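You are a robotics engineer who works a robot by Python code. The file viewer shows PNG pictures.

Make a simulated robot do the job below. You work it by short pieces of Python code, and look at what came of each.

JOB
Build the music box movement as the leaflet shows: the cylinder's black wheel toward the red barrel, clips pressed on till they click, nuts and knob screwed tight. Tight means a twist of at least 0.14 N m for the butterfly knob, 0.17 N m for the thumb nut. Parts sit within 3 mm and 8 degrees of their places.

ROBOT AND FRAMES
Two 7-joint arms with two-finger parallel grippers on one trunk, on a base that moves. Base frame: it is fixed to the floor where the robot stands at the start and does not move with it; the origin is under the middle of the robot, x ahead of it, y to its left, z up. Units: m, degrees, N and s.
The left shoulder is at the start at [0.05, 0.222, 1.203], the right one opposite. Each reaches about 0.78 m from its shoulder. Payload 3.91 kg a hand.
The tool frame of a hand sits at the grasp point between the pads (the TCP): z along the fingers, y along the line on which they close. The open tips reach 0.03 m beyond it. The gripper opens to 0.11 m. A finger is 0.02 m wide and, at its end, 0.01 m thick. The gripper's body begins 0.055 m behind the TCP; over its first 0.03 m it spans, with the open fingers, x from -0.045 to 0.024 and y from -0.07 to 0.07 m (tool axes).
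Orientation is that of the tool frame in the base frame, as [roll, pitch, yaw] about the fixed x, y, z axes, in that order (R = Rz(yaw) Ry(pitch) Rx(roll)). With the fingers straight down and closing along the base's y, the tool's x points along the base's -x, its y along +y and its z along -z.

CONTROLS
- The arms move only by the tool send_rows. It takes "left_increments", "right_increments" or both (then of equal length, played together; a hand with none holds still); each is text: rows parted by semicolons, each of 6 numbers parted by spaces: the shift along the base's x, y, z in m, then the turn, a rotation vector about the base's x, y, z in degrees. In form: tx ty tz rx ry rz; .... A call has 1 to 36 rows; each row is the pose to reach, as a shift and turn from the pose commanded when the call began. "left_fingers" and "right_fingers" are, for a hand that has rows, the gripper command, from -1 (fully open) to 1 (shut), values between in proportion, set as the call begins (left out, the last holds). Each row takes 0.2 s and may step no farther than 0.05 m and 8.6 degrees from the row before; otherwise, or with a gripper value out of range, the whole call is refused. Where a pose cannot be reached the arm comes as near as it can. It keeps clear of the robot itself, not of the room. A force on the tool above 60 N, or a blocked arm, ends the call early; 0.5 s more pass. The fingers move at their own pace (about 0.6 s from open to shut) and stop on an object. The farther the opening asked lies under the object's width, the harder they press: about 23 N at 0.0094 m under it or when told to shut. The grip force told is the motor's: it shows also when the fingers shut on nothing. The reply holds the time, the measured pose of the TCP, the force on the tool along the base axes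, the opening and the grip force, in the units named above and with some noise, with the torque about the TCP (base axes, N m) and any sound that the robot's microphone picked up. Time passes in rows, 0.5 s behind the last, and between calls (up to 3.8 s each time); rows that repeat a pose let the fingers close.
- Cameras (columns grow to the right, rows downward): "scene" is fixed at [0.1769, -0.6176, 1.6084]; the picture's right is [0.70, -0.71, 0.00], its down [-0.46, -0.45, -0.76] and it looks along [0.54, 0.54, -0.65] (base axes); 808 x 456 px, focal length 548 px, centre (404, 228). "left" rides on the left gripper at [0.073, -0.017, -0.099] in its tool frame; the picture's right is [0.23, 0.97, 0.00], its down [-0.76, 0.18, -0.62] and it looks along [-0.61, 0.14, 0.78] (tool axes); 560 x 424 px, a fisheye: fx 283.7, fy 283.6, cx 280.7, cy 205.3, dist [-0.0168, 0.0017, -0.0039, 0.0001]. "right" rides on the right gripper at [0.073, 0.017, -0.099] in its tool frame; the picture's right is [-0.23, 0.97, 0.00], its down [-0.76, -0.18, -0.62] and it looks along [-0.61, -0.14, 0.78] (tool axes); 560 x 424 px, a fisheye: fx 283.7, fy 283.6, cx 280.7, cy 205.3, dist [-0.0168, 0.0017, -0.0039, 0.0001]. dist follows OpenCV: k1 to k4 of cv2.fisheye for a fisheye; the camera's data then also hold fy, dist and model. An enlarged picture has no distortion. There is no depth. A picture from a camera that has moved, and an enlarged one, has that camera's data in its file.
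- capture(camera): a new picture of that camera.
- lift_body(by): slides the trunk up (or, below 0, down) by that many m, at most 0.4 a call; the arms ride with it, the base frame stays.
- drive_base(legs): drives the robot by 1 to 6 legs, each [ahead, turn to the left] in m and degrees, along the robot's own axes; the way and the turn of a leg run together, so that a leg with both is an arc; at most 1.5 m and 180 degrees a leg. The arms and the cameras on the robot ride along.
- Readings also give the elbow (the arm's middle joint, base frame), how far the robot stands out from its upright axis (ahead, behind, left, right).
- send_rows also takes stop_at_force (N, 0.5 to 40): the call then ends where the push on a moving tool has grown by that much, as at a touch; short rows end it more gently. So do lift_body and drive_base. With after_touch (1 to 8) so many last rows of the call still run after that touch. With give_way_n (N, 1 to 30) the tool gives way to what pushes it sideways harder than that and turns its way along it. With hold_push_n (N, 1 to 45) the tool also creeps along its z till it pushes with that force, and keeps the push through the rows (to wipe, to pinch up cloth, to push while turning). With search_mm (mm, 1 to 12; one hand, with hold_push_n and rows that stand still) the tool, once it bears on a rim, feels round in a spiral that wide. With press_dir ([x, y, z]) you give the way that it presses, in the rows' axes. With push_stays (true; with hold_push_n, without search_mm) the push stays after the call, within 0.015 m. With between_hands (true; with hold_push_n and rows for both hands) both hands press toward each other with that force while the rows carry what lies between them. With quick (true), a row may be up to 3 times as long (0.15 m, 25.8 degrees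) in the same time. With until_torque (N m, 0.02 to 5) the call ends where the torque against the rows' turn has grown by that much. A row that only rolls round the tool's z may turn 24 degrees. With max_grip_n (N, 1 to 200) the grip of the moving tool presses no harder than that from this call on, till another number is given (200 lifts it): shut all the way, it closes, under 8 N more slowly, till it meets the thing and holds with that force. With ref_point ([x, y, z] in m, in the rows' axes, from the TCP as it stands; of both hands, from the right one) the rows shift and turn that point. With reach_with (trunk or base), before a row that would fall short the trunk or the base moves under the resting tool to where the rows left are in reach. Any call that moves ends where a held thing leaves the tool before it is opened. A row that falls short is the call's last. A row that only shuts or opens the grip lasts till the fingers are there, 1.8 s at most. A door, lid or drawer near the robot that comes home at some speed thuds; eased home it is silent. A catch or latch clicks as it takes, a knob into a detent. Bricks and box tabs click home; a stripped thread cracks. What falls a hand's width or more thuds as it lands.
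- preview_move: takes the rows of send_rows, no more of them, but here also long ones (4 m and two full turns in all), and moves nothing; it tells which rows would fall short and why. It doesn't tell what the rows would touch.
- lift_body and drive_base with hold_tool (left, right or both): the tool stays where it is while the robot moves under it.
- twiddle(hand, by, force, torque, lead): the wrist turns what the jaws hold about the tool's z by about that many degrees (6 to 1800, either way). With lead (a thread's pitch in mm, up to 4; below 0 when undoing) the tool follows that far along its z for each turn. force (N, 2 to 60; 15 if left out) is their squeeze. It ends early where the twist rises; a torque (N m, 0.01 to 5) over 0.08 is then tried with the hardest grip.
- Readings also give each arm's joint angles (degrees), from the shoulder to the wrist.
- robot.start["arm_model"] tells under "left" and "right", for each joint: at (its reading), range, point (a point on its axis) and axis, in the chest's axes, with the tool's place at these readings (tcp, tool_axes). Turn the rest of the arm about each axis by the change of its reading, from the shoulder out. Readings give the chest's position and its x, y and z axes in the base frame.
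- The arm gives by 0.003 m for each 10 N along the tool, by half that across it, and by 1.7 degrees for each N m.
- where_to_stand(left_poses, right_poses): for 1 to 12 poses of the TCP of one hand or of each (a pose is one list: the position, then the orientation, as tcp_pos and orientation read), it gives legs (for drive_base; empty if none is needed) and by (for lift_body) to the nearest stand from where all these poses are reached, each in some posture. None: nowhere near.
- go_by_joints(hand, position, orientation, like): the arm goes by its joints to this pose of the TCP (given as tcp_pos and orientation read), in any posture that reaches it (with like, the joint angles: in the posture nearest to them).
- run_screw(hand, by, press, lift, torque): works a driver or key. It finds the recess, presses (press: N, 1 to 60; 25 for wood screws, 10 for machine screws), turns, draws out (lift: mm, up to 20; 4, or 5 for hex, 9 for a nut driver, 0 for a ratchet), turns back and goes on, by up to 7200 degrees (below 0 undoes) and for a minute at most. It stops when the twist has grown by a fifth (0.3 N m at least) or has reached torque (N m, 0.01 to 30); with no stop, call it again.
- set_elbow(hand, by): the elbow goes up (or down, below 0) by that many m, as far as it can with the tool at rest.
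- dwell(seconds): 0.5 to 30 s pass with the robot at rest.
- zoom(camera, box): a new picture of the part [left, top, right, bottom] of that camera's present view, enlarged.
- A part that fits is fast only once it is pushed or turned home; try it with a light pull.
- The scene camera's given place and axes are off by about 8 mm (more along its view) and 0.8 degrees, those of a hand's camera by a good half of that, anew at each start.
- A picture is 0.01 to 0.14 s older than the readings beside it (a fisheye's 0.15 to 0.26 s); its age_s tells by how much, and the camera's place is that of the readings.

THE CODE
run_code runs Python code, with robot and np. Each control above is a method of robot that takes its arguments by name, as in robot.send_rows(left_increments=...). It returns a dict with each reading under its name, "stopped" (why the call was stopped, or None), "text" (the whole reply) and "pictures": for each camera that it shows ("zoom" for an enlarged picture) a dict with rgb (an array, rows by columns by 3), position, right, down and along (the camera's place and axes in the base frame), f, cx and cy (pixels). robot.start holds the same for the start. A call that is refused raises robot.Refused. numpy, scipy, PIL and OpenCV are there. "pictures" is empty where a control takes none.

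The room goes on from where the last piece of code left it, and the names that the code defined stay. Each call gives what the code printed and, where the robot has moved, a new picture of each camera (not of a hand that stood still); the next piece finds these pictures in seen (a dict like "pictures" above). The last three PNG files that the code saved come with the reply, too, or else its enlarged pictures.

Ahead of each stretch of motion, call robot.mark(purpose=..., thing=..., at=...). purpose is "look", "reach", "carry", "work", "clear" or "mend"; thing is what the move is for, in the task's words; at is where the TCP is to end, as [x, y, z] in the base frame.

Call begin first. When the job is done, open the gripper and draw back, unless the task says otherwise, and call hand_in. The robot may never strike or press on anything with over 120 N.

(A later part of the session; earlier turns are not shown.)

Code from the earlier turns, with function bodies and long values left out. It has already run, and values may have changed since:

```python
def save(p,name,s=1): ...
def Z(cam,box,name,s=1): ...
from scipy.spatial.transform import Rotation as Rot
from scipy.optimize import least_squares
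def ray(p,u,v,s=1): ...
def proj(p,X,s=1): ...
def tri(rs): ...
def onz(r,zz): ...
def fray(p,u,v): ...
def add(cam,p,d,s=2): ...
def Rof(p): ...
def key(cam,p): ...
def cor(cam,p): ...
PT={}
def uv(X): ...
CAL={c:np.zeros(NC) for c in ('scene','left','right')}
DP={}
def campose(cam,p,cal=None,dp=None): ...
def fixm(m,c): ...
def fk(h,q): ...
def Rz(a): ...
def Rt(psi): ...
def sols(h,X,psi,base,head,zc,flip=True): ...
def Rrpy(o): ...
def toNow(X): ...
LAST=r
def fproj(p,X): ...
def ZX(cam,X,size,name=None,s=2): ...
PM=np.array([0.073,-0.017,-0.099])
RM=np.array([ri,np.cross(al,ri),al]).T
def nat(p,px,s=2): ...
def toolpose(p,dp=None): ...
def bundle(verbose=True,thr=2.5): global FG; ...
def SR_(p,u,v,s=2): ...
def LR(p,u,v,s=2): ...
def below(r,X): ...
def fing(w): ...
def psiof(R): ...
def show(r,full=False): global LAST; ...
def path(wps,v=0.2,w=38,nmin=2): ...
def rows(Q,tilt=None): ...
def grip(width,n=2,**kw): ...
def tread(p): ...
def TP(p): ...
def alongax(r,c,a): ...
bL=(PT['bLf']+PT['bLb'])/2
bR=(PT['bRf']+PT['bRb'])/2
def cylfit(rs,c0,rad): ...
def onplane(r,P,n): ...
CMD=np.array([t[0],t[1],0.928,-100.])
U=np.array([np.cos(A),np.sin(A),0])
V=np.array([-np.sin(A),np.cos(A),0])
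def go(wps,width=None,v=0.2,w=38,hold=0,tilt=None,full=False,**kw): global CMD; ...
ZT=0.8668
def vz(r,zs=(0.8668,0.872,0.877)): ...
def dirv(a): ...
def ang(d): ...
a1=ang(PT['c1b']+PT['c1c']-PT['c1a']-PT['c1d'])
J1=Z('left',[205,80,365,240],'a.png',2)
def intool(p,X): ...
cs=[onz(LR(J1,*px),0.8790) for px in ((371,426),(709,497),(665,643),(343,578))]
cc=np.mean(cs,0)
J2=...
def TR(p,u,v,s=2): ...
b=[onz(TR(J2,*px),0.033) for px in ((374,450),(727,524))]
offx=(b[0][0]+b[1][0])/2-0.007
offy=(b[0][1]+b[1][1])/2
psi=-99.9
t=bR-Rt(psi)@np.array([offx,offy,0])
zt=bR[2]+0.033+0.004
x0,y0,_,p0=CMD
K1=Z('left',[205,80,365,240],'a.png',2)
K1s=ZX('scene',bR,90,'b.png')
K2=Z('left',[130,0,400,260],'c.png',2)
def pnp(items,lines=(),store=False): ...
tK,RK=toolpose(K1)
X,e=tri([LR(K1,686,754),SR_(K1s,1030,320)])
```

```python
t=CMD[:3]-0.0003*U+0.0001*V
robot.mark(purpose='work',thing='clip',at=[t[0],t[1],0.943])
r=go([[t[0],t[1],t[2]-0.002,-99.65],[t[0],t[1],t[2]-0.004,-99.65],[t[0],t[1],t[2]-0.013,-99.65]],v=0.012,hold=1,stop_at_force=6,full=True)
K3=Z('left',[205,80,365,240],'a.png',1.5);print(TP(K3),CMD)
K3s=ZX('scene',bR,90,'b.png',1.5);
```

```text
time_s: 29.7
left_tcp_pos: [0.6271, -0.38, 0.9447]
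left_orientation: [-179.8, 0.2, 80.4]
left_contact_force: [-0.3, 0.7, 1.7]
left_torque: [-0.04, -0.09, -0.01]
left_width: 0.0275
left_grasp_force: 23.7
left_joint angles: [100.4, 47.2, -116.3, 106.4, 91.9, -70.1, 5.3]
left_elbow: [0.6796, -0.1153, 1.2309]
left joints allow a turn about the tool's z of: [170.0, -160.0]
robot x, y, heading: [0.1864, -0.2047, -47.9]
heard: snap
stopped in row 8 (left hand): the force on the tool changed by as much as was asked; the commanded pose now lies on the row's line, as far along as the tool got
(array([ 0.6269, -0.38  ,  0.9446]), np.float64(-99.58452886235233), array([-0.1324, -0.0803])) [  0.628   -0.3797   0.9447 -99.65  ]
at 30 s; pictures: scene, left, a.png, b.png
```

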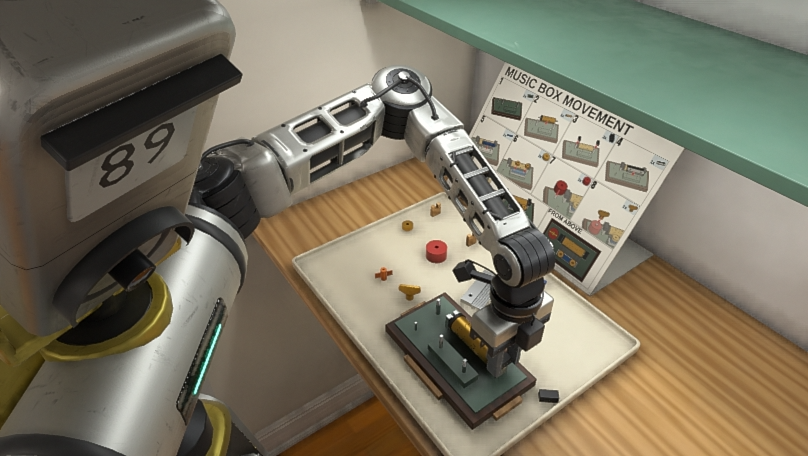

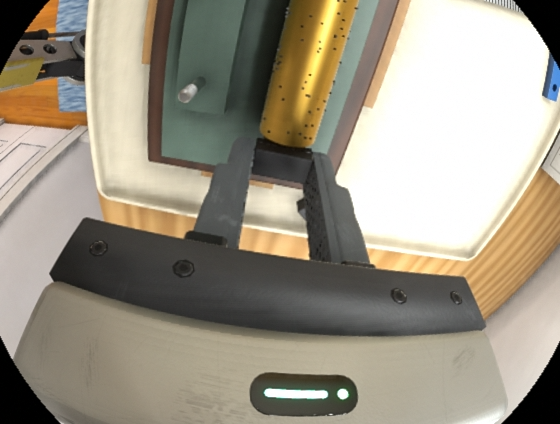

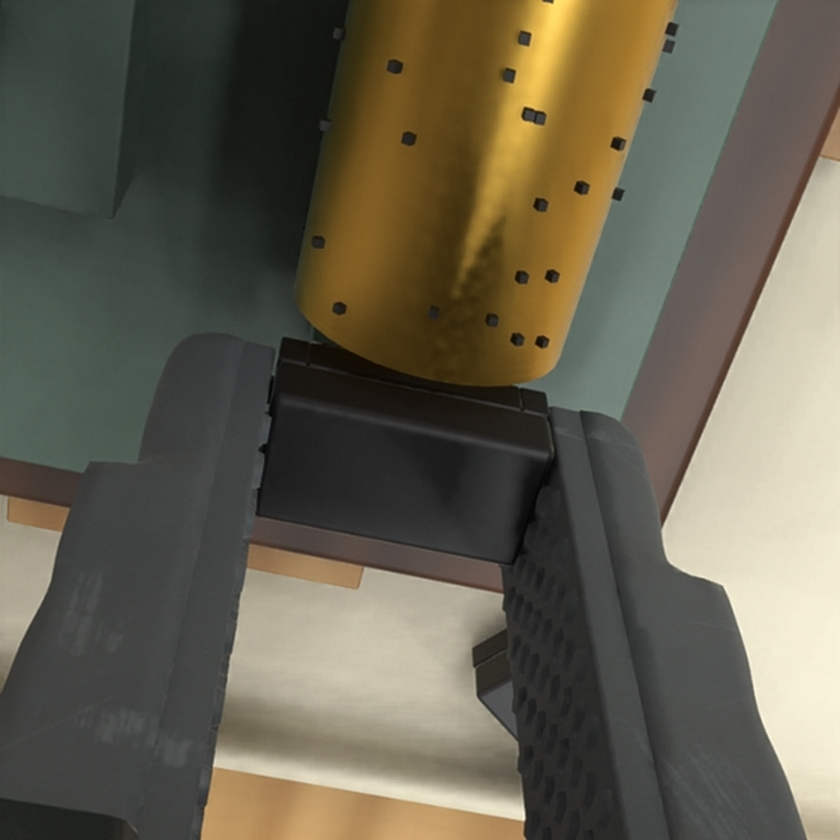

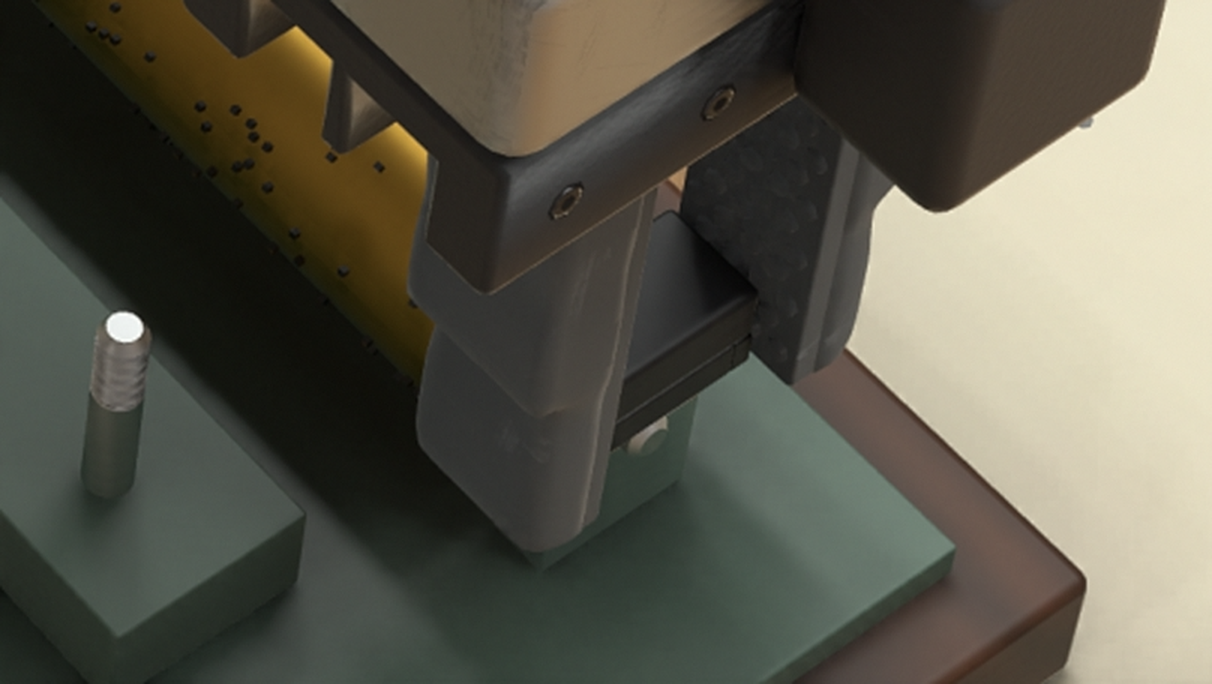

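```python
robot.mark(purpose='work',thing='clip',at=[CMD[0],CMD[1],0.944])
x0,y0,z0,p0=CMD
r=go([[x0,y0,z0-0.0025,p0]],v=0.02,hold=2);print(r.get('left_mean force'))
r=go([[x0,y0,z0+0.0012,p0]],v=0.02,hold=2);print(r.get('left_mean force'))
K4s=ZX('scene',bR,90,'b.png',1.5);
```

```text
t 30.7 tcp [0.6272, -0.3801, 0.9447] [-179.8, 0.2, 80.4] F [-3.1, 1.1, 7.1] w 0.0275 g 23.2 stop None ["left joints allow a turn about the tool's z of: [170.0, -160.0]"]
[-3.02, 1.59, 7.11]
t 31.8 tcp [0.6272, -0.38, 0.9447] [-179.8, 0.2, 80.4] F [-2.7, -2.1, -2.2] w 0.0275 g 23.0 stop None ["left joints allow a turn about the tool's z of: [170.0, -160.0]"]
[-2.42, -2.46, -2.3]
at 32 s; pictures: scene, b.png
```

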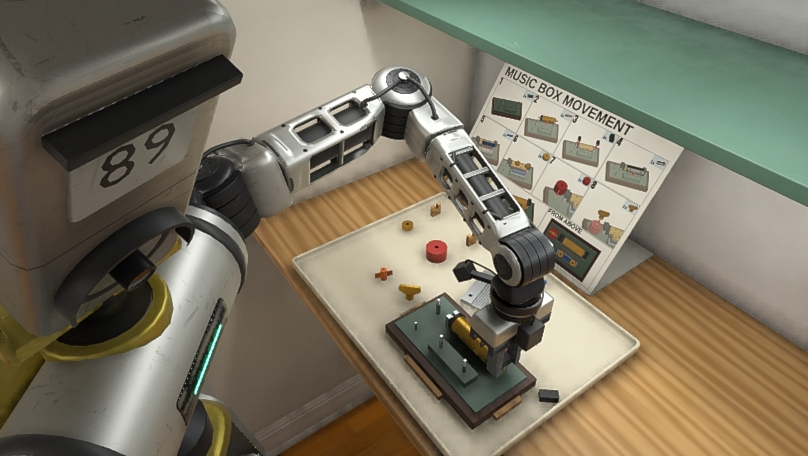

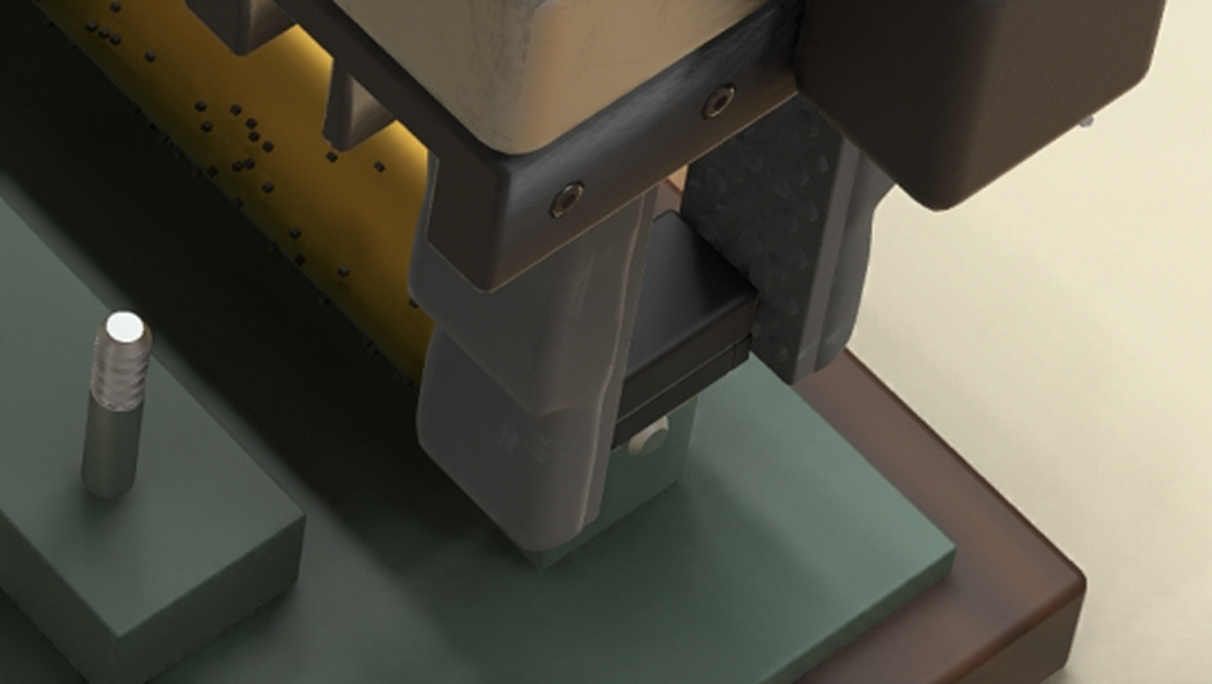

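```python
c2=sum(PT['c2'+k] for k in 'abcd')/4;a2=ang(PT['c2b']+PT['c2c']-PT['c2a']-PT['c2d']);print(c2,a2)
g=c2-0.0065*dirv(a2)
def release(width,dz,wait=2):
    global CMD
    Q=np.vstack([CMD]*wait+[path([CMD+[0,0,dz,0]],v=0.1)])
    r=robot.send_rows(left_increments=rows(Q),left_fingers=fing(width));show(r)
    assert not r['stopped'];CMD=Q[-1].copy()
robot.mark(purpose='clear',thing='clip',at=[CMD[0],CMD[1],CMD[2]+0.017])
release(0.035,0.017)
robot.mark(purpose='reach',thing='clip',at=[g[0],g[1],0.92])
x0,y0,z0,p0=CMD
go([[x0+.005,y0-.012,z0+0.006,p0+10],[g[0],g[1],0.96,a2],[g[0],g[1],0.92,a2]],width=0.0185,v=0.12,hold=1)
O1=Z('left',[195,60,375,240],'a.png',2);print(TP(O1),CMD)
O1s=ZX('scene',(c2+bR)/2,135,'b.png',1.5);
```

```text
[ 0.6587 -0.4489  0.8792] -49.7378409973178
t 33.3 tcp [0.6298, -0.3781, 0.9617] [-179.9, 0.1, 80.3] F [0.2, 0.2, -0.2] w 0.0349 g 0.0 stop None ["left joints allow a turn about the tool's z of: [170.0, -170.0]"]
t 35.5 tcp [0.6564, -0.4428, 0.9184] [180.0, 0.1, 130.2] F [0.4, 0.0, -1.4] w 0.0191 g 0.1 stop None ["left joints allow a turn about the tool's z of: [220.0, -120.0]"]
(array([ 0.6558, -0.444 ,  0.9204]), np.float64(-49.77048920914499), array([ 0.0383, -0.0562])) [  0.6545  -0.4439   0.92   -49.7378]
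at 36 s; pictures: scene, left, a.png, b.png
```

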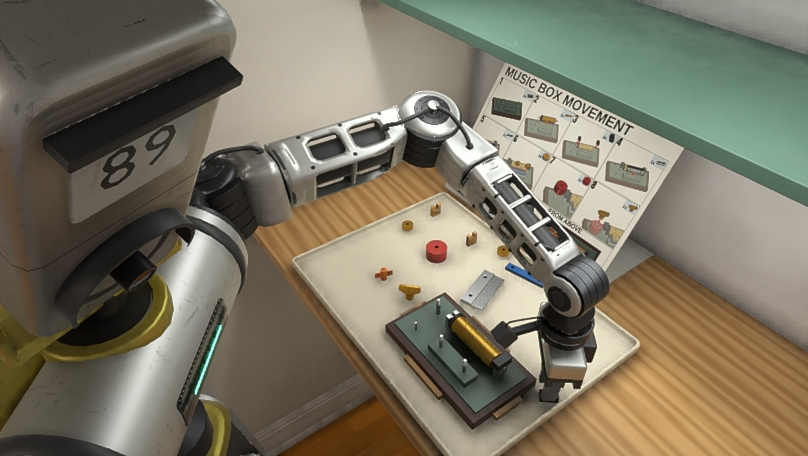

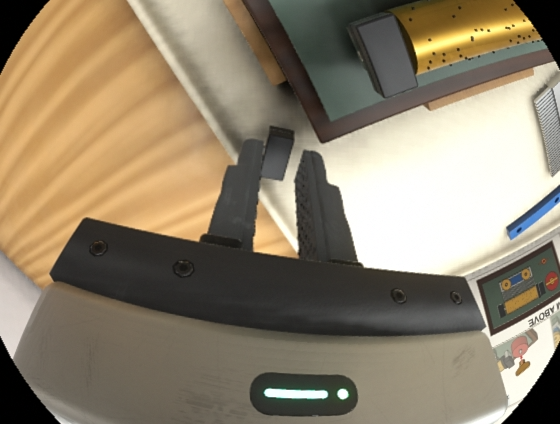

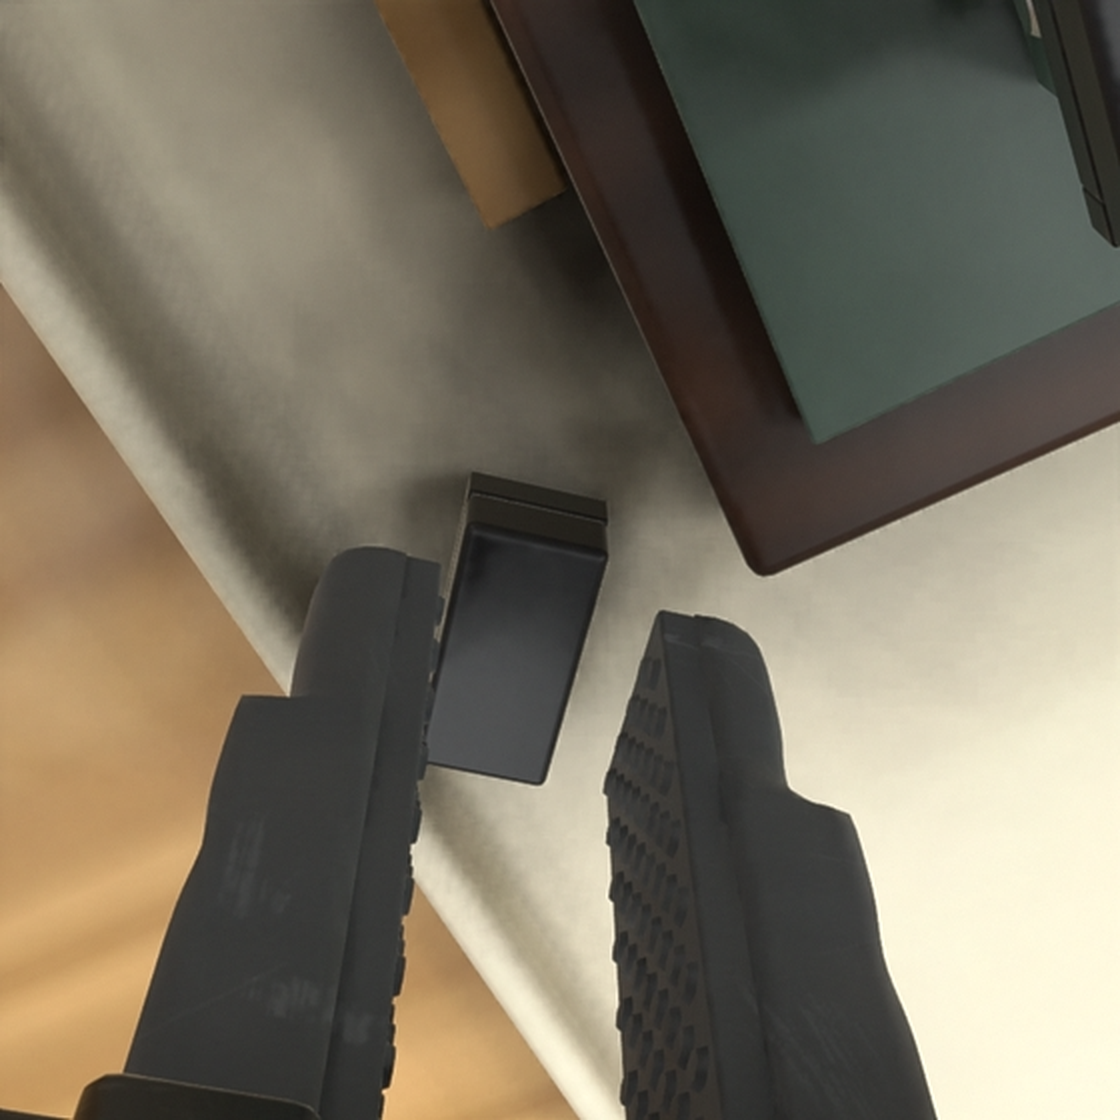

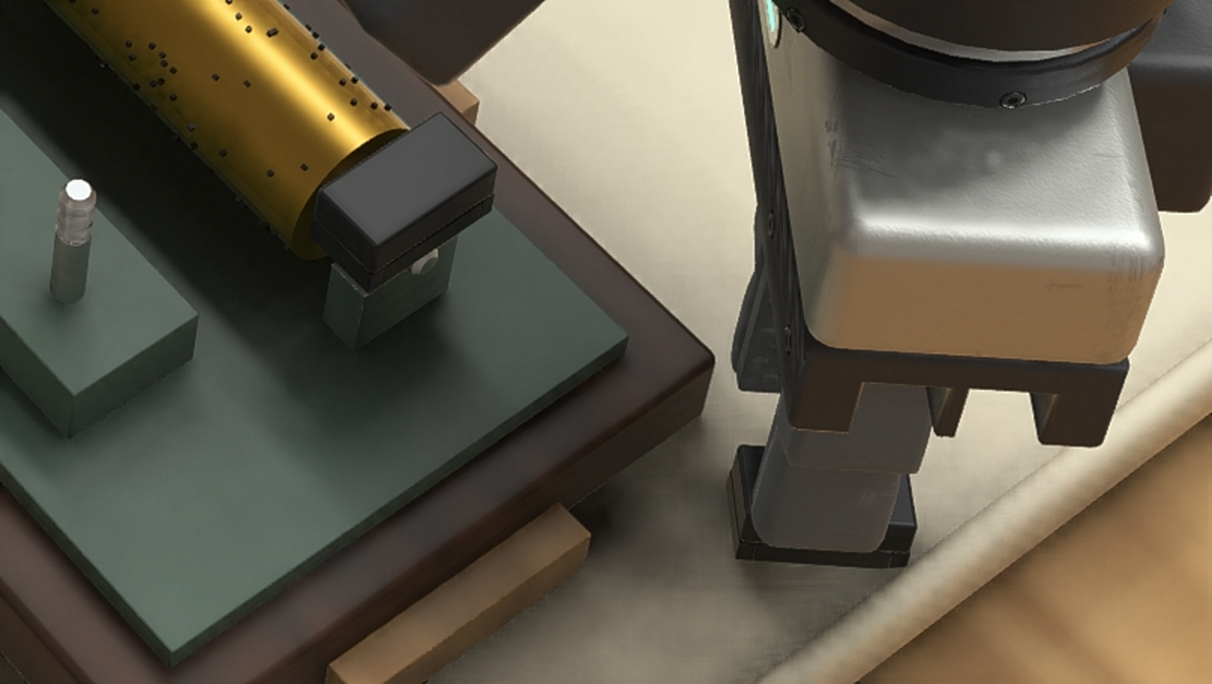

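```python
pnp([(O1,'c2d',(468,521)),(O1,'c2a',(609,554)),(O1,'c2b',(545,786)),(O1,'plateBR',(819,445))],[(O1,'plateFR','plateBR',(638,0)),(O1,'plateBL','plateBR',(1119,302))],True)
print('clip',intool(O1,c2),'plinth',intool(O1,onz(LR(O1,763,578),0.885)),intool(O1,onz(LR(O1,700,462),0.885)),'rim outer',[intool(O1,onz(LR(O1,*px),0.876)) for px in ((290,695),(415,885))],LAST['chest position'])
print(uv(onz(LR(O1,290,695),0.876)),uv(onz(LR(O1,763,578),0.885)))
```

```text
pnp res mm [ 0.31  0.08 -0.07 -0.05 -0.19  0.38 -0.19 -0.27  0.12 -0.05] dp [ 0.05 -0.19 -0.11 -2.47 -1.35  0.2 ]
tool (array([ 0.656 , -0.4444,  0.9205]), np.float64(-49.75920735438955), array([ 0.1159, -0.1977])) -CMD [ 1.46 -0.43  0.46]
clip [-0.0051 -0.0008  0.0412] plinth [0.0124 0.0201 0.0354] [0.022  0.011  0.0354] rim outer [array([-0.0158, -0.0224,  0.0445]), array([-0.0379, -0.0049,  0.0446])] [0.1858, -0.2057, 1.1991]
[ 0.7206 -0.3522  0.876 ] [ 0.7261 -0.3015  0.885 ]
at 36 s; pictures: none, as the robot has not moved
```

```python
d=Rt(CMD[3])@np.array([0.0012,-0.0004,0])
tg=[CMD[0]+d[0],CMD[1]+d[1],0.9025,CMD[3]]
robot.mark(purpose='reach',thing='clip',at=tg[:3])
r=go([[tg[0],tg[1],0.917,tg[3]],tg],v=0.025,stop_at_force=4)
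if not r['stopped']:
    r=grip(0.0,2)
O2=Z('left',[195,60,375,240],'a.png',1.5);print(TP(O2),CMD)
```

```text
t 37.1 tcp [0.6544, -0.4434, 0.9013] [-180.0, 0.1, 130.0] F [0.8, -0.2, -0.3] w 0.0191 g 0.0 stop None ["left joints allow a turn about the tool's z of: [220.0, -120.0]"]
t 37.9 tcp [0.6535, -0.4433, 0.9015] [-180.0, 0.2, 130.0] F [-0.2, -0.5, -0.4] w 0.0138 g 23.5 stop None ["left joints allow a turn about the tool's z of: [220.0, -120.0]"]
(array([ 0.6548, -0.4435,  0.9021]), np.float64(-49.79466612765009), array([ 0.0512, -0.0747])) [  0.6534  -0.4433   0.9025 -49.7378]
at 38 s; pictures: scene, left, a.png
```

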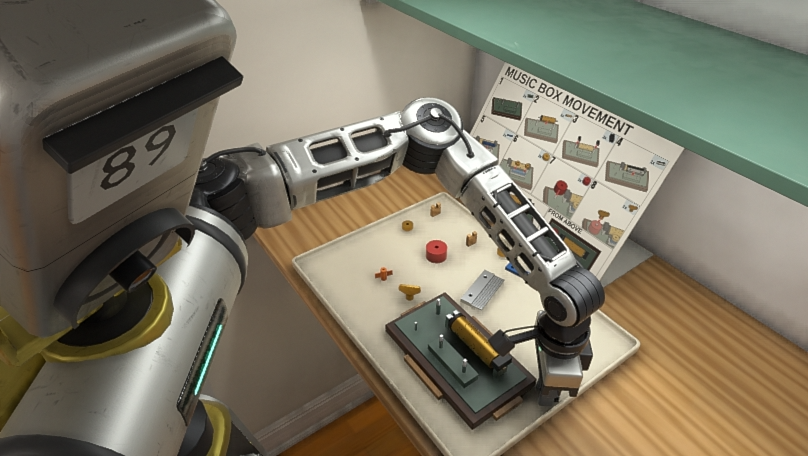

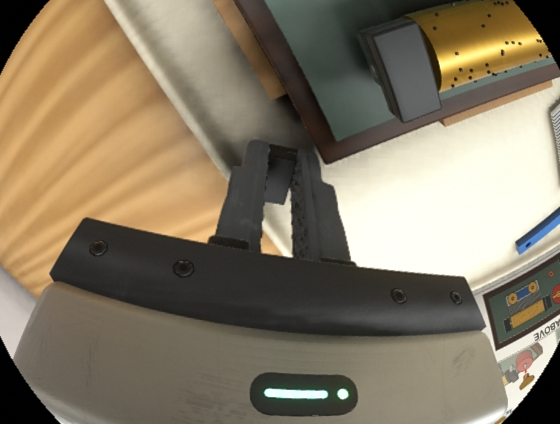

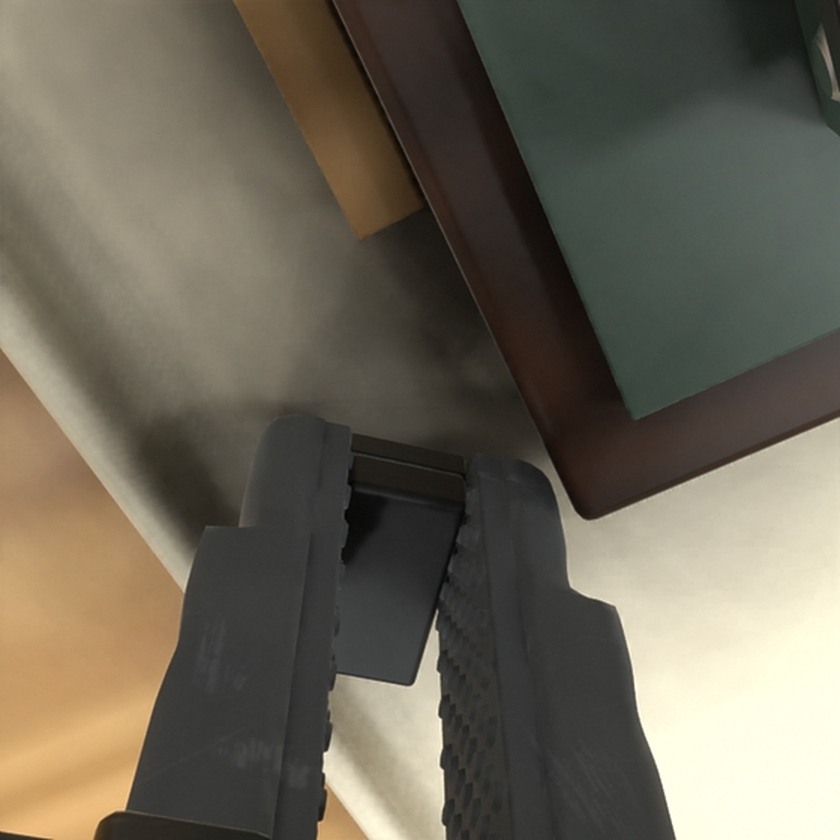

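```python
P0=CMD[:3].copy();p0=CMD[3];P1=P0+0.045*U+0.028*V
robot.mark(purpose='carry',thing='clip',at=list(P1))
go([np.r_[P0+[0,0,.008],p0],np.r_[P0+0.02*U+[0,0,.01],p0],np.r_[P1+[0,0,.01],p0],np.r_[P1+[0,0,.0001],p0]],v=0.08)
O3=Z('left',[195,60,375,240],'b.png',1.5)
cc=onz(TR(O2,414,686,1.5),0.0228)+[0.0141,-0.007,0];print(cc)
cw=P1+Rt(p0)@np.array([cc[0],0,0]);p1=p0-90
g=cw-Rt(p1)@np.array([-0.0025,0,0])
robot.mark(purpose='reach',thing='clip',at=[g[0],g[1],0.9008])
grip(0.046,1)
go([[cw[0],cw[1],0.903,p0-15],[cw[0],cw[1],0.903,p0-50],[g[0],g[1],0.9008,p1]],v=0.05)
O4=Z('left',[205,80,365,240],'a.png',2);print(TP(O4),CMD)
```

```text
t 39.4 tcp [0.7032, -0.4229, 0.9016] [-180.0, 0.1, 130.0] F [-0.5, 0.3, 0.1] w 0.0138 g 23.5 stop None ["left joints allow a turn about the tool's z of: [210.0, -130.0]"]
[-0.0078  0.0006  0.0228]
t 40.0 tcp [0.7034, -0.4228, 0.9017] [-180.0, 0.2, 130.0] F [0.6, 0.1, -0.8] w 0.046 g 0.1 stop None ["left joints allow a turn about the tool's z of: [210.0, -130.0]"]
t 43.2 tcp [0.7099, -0.4276, 0.9013] [-179.9, -0.1, 40.2] F [-0.2, -0.3, 0.5] w 0.046 g 0.1 stop None ["left joints allow a turn about the tool's z of: [110.0, -230.0]"]
(array([ 0.711 , -0.4275,  0.9016]), np.float64(-139.71671526853854), array([-0.0923,  0.0782])) [   0.7096   -0.4278    0.9008 -139.7378]
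at 43 s; pictures: scene, left, b.png, a.png
```

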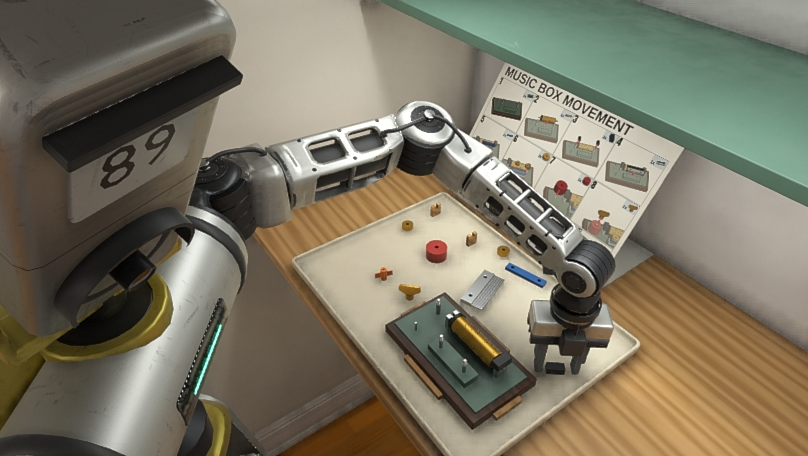

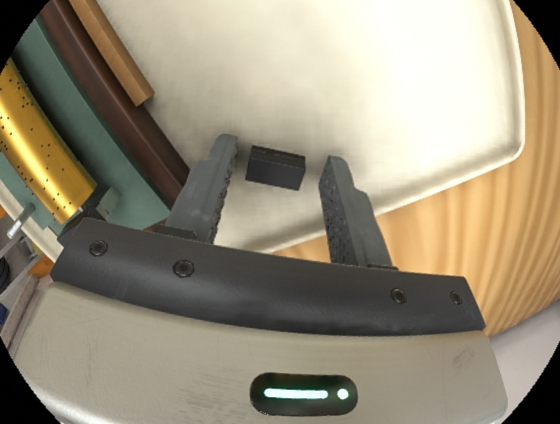

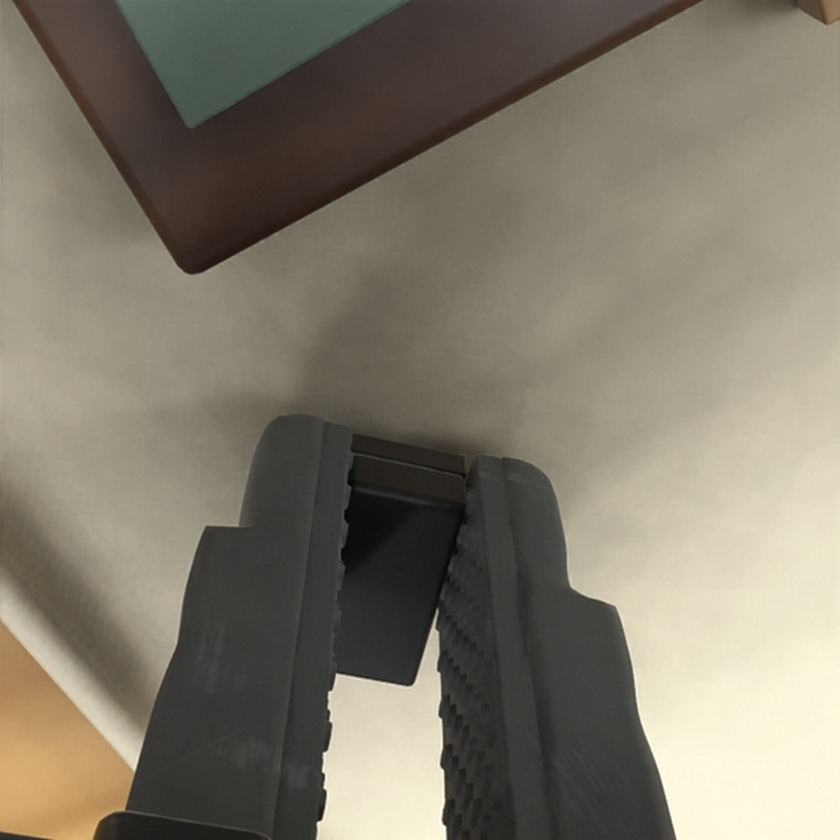

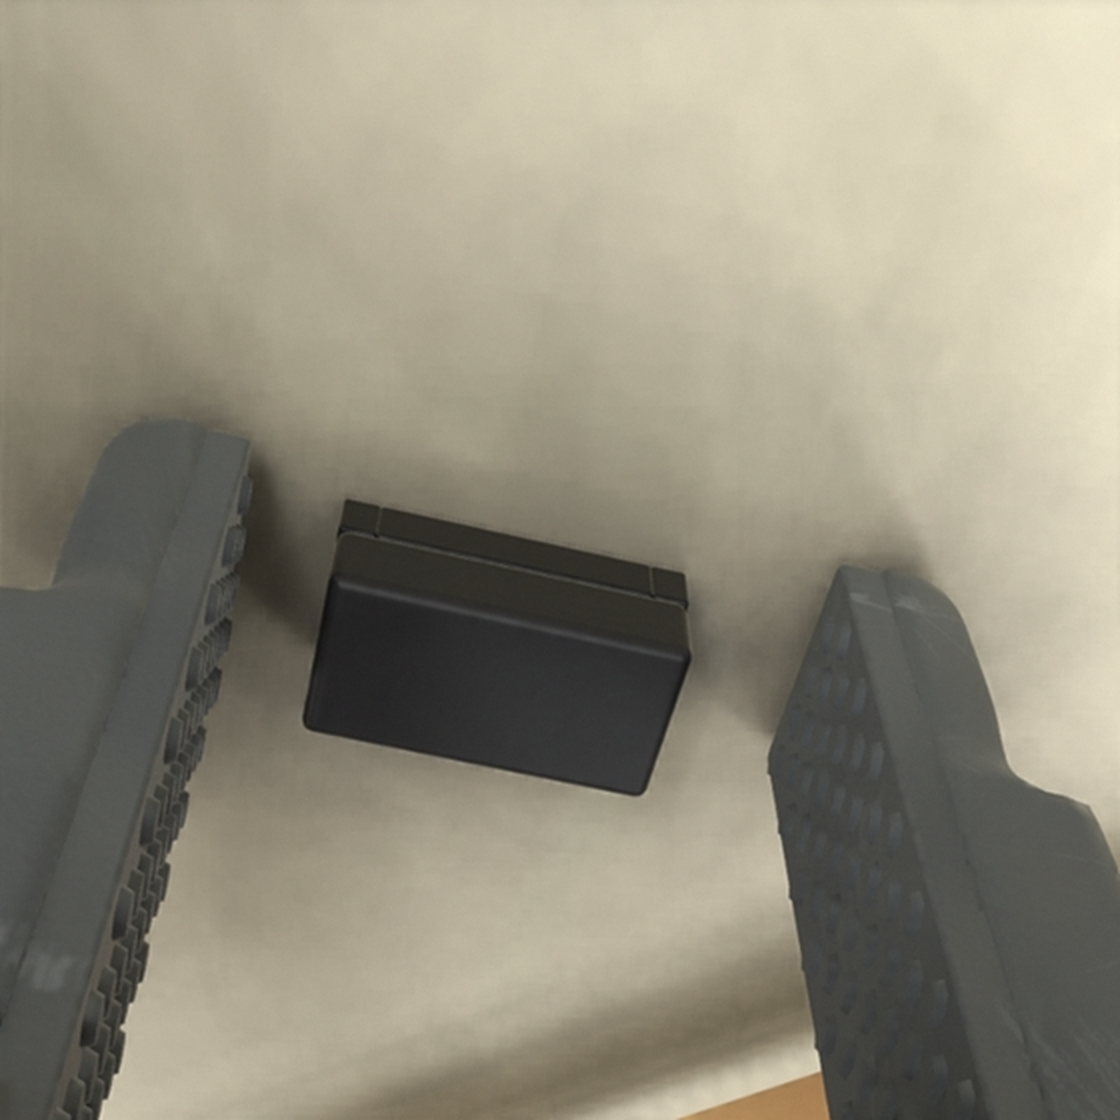

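```python
def bywidth(p,a,b,W,s=2):
    A_,B_=onz(TR(p,*a,s),0.03),onz(TR(p,*b,s),0.03);o=TR(p,*a,s)[0];k=W/np.linalg.norm(A_-B_)
    return o+(A_-o)*k,o+(B_-o)*k
print(bywidth(J2,(374,450),(727,524),0.0285))
b=bywidth(O4,(346,499),(685,573),0.0285);print(b)
offx=(b[0][0]+b[1][0])/2-0.007;offy=0.0001;offz=b[0][2];print(offx,offz)
assert -0.0045<offx<-0.0012
grip(0.0,2)
psi=-99.8
t=bL-Rt(psi)@np.array([offx,offy,0]);zt=bL[2]+offz+0.009
robot.mark(purpose='carry',thing='clip',at=[t[0],t[1],zt])
x0,y0,_,p0=CMD
go([[x0,y0,0.93,p0],[x0,y0,0.98,p0+5],[t[0],t[1],0.995,psi],[t[0],t[1],0.975,psi],[t[0],t[1],zt,psi]],v=0.15,hold=2)
K1=Z('left',[205,80,365,240],'a.png',2);print(TP(K1),CMD)
K1s=ZX('scene',bL,90,'b.png');
K2=Z('left',[130,0,430,270],'c.png',2)
```

```text
(array([ 0.0101, -0.0142,  0.0316]), array([0.0102, 0.0143, 0.0316]))
(array([ 0.0041, -0.0157,  0.0344]), array([0.0039, 0.0128, 0.0344]))
-0.003007224022545164 0.0343700855308401
t 44.0 tcp [0.7123, -0.4282, 0.8998] [-179.8, 0.1, 40.3] F [0.6, -0.9, 0.5] w 0.0281 g 23.2 stop None ["left joints allow a turn about the tool's z of: [110.0, -230.0]"]
t 46.7 tcp [0.6497, -0.2591, 0.9593] [-179.7, 0.1, 80.0] F [-0.3, -0.5, -0.1] w 0.0281 g 22.7 stop None ["left joints allow a turn about the tool's z of: [160.0, -170.0]"]
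(array([ 0.649 , -0.2614,  0.9596]), np.float64(-99.9636924603529), array([-0.185 , -0.0011])) [  0.6493  -0.2599   0.9603 -99.8   ]
at 47 s; pictures: scene, left, a.png, b.png, c.png
```

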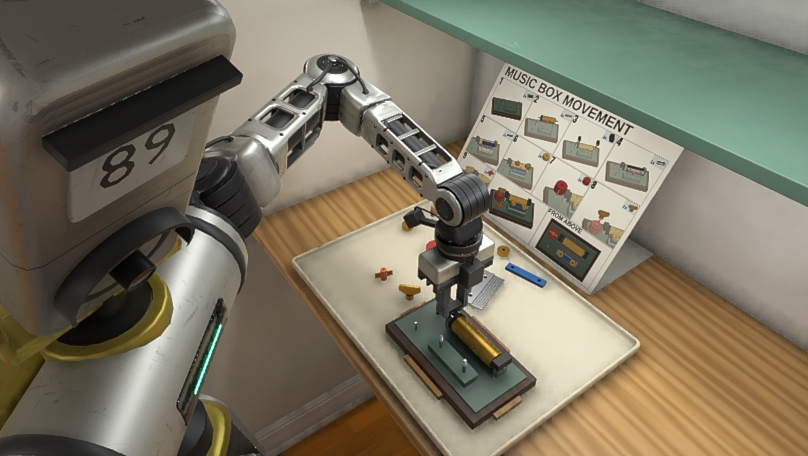

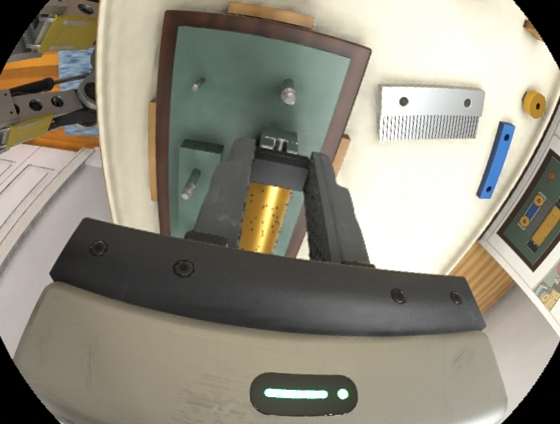

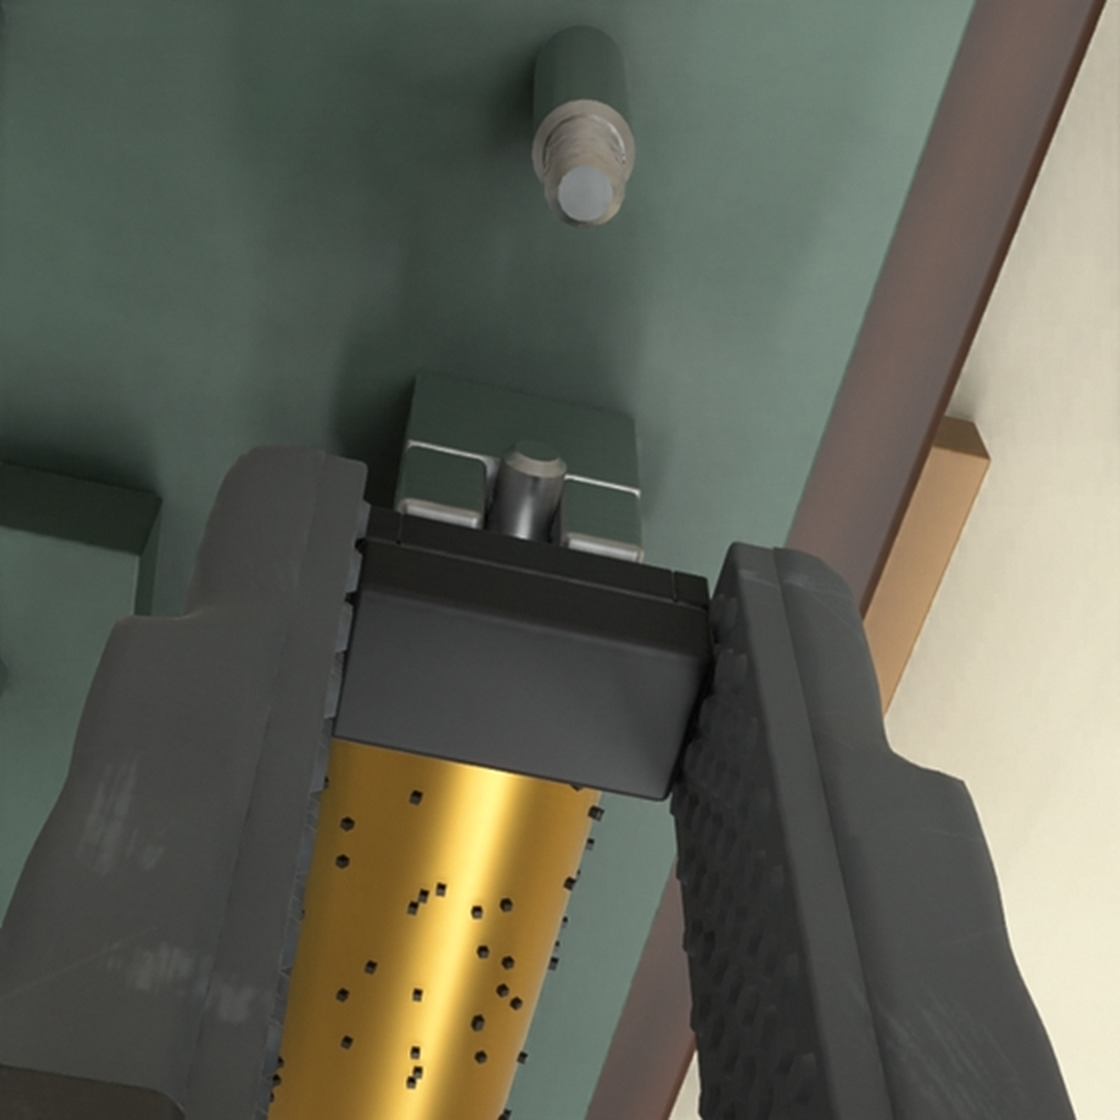

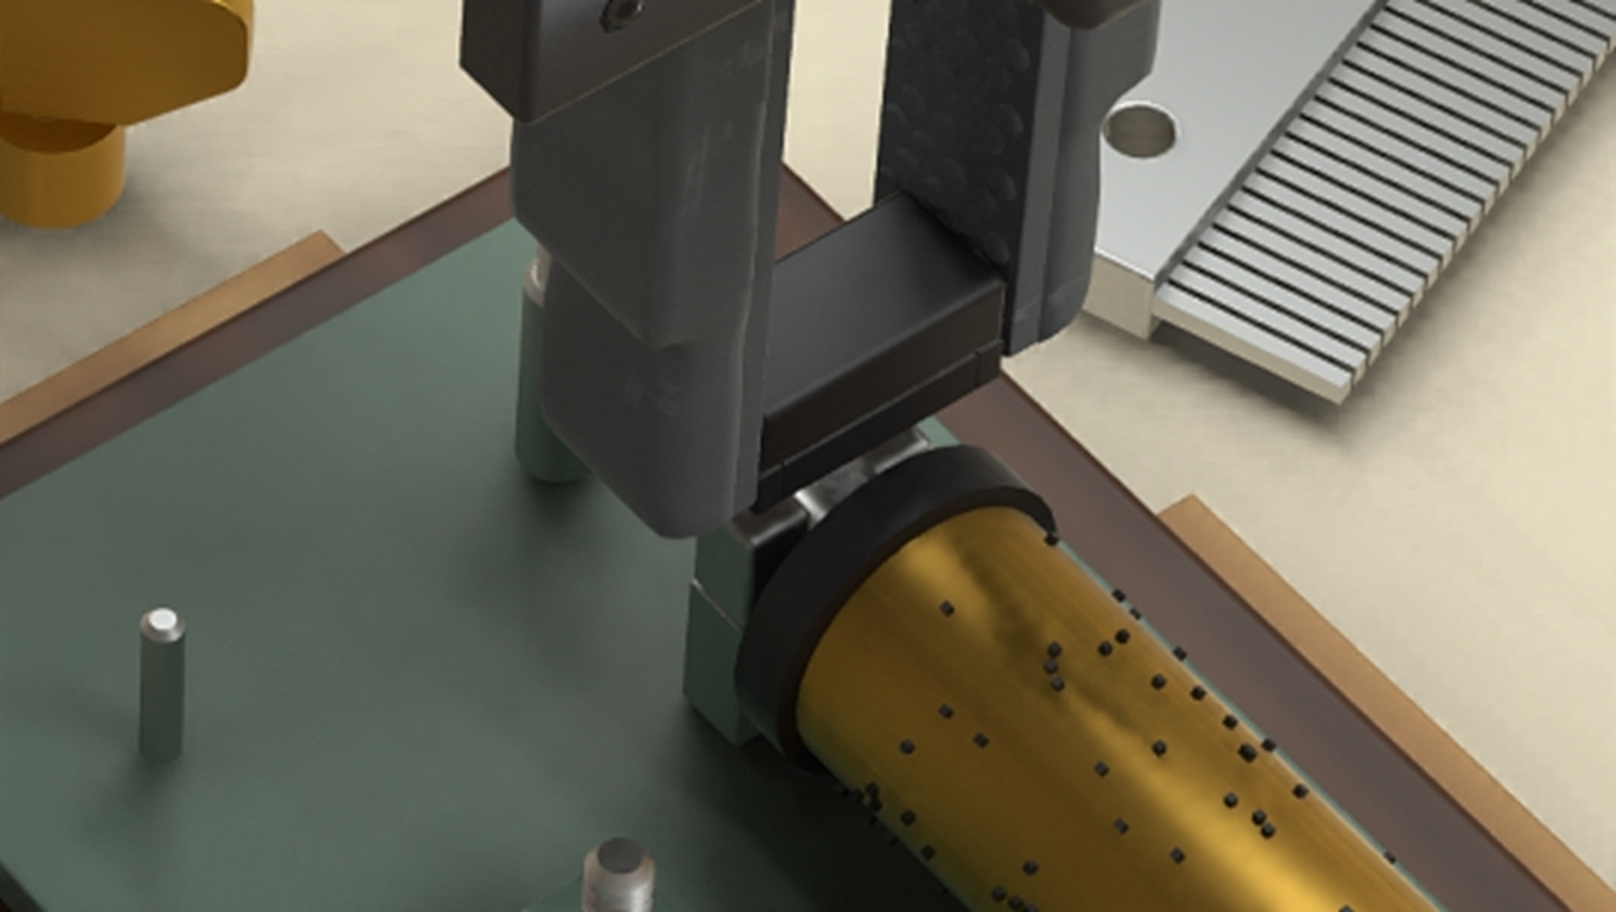

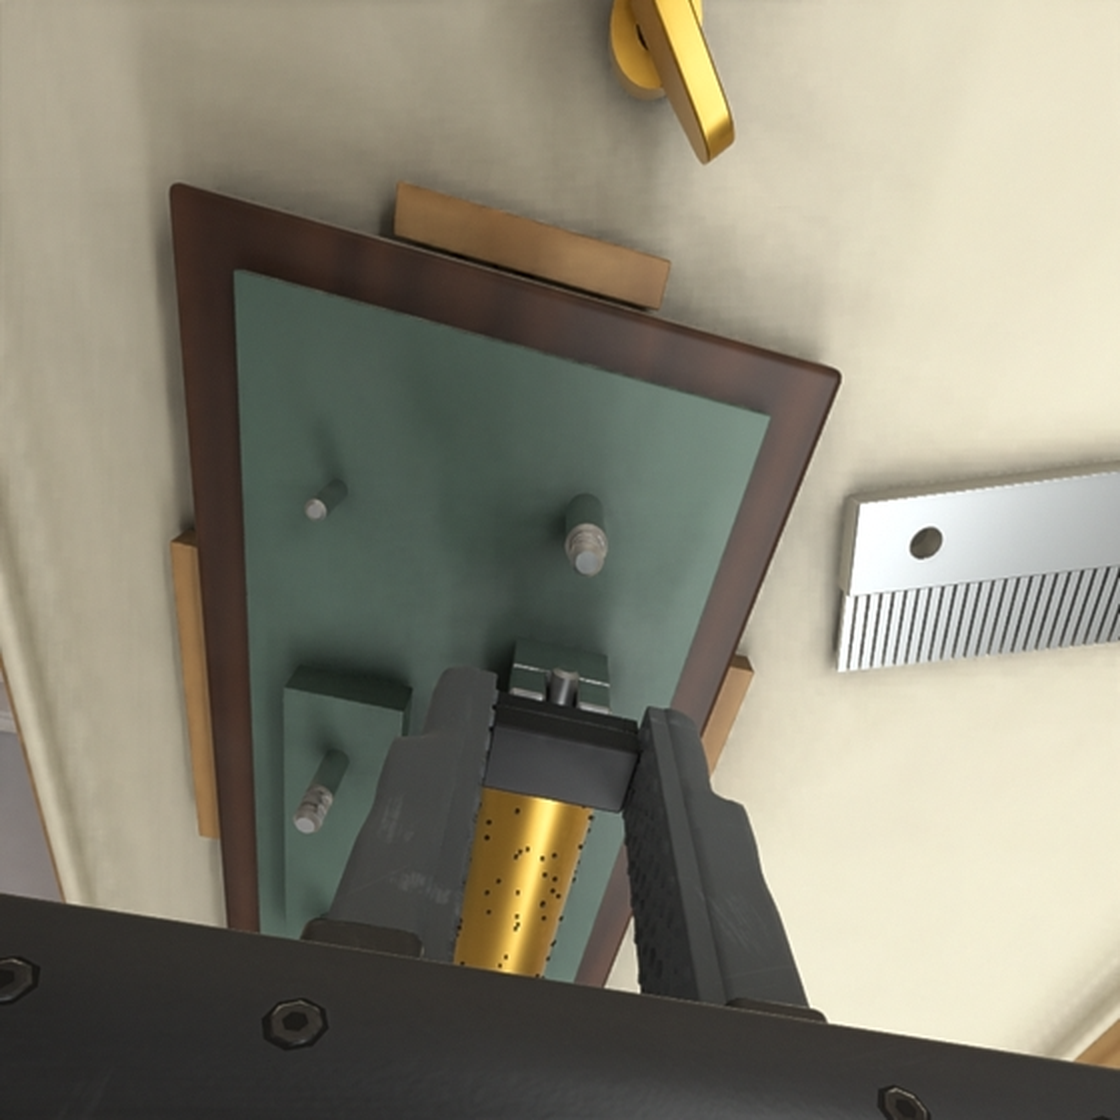

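```python
pnp([(K1,'arbor',(585,193)),(K2,'pin',(315,510)),(K2,'studL',(306,824)),(K2,'plateFL',(234,270)),(K2,'plateBL',(770,416)),(K2,'combA',(926,542)),(K1,'benchBL',(139,556)),(K2,'benchFL',(284,687))],[],True)
tK,RK=toolpose(K1)
print('clip bottom centre - bearing',uv(tK+RK@[offx,offy,offz]-bL))
X,e=tri([LR(K1,667,803),SR_(K1s,1003,277)]);print('top corner',uv(X-bL),e)
X,e=tri([LR(K1,331,737),SR_(K1s,763,421)]);print('top corner',uv(X-bL),e)
print('shoulders',[uv(onz(LR(K1,*px),bL[2]-0.0119)-bL) for px in ((407,440),(642,489))])
print('pocket',[uv(onz(LR(K1,*px),tK[2]-offz)-bL) for px in ((403,512),(673,570))])
```

```text
pnp res mm [ 0.01 -0.18  0.07  0.12 -0.09  0.21  0.02 -0.01  0.12 -0.05 -0.09  0.07  0.08 -0.11 -0.07 -0.03] dp [ 0.93  1.35  0.58 -0.4   0.29 -0.8 ]
tool (array([ 0.6498, -0.2601,  0.9602]), np.float64(-100.00941058905083), array([-0.2017, -0.0238])) -CMD [ 0.52 -0.25 -0.1 ]
clip bottom centre - bearing [ 0.0004 -0.0002  0.0089]
top corner [ 0.0147 -0.0069  0.0227] [0.0, 0.0]
top corner [-0.0131 -0.0072  0.022 ] [0.0001, 0.0001]
shoulders [array([-0.011 ,  0.0035, -0.0119]), array([ 0.0112,  0.0037, -0.0119])]
pocket [array([-0.0106,  0.0069,  0.0089]), array([0.0121, 0.0067, 0.0089])]
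at 47 s; pictures: none, as the robot has not moved
```

```python
t=CMD[:3]-0.0006*U+0.0001*V;p0=CMD[3]+0.2
robot.mark(purpose='work',thing='clip',at=[t[0],t[1],0.9465])
r=go([[t[0],t[1],t[2]-0.002,p0],[t[0],t[1],t[2]-0.005,p0],[t[0],t[1],t[2]-0.018,p0]],v=0.013,hold=1,stop_at_force=9)
K3=Z('left',[205,80,365,240],'a.png',1.5);print(TP(K3),CMD)
K3s=ZX('scene',bL,90,'b.png',1.5);
```

```text
t 49.2 tcp [0.649, -0.2593, 0.946] [-179.8, 0.1, 80.2] F [0.1, 0.5, 0.2] w 0.0281 g 22.6 stop stopped in row 10 (left hand): the force on the tool changed by as much as was asked; the commanded pose now lies on the row's line, as far along as the tool got ["left joints allow a turn about the tool's z of: [160.0, -170.0]", "stopped in row 10 (left hand): the force on the tool changed by as much as was asked; the commanded pose now lies on the row's line, as far along as the tool got"]
(array([ 0.6495, -0.261 ,  0.9462]), np.float64(-99.78429035042059), array([-0.3297, -0.1251])) [  0.6487  -0.2597   0.946  -99.6   ]
at 49 s; pictures: scene, left, a.png, b.png
```

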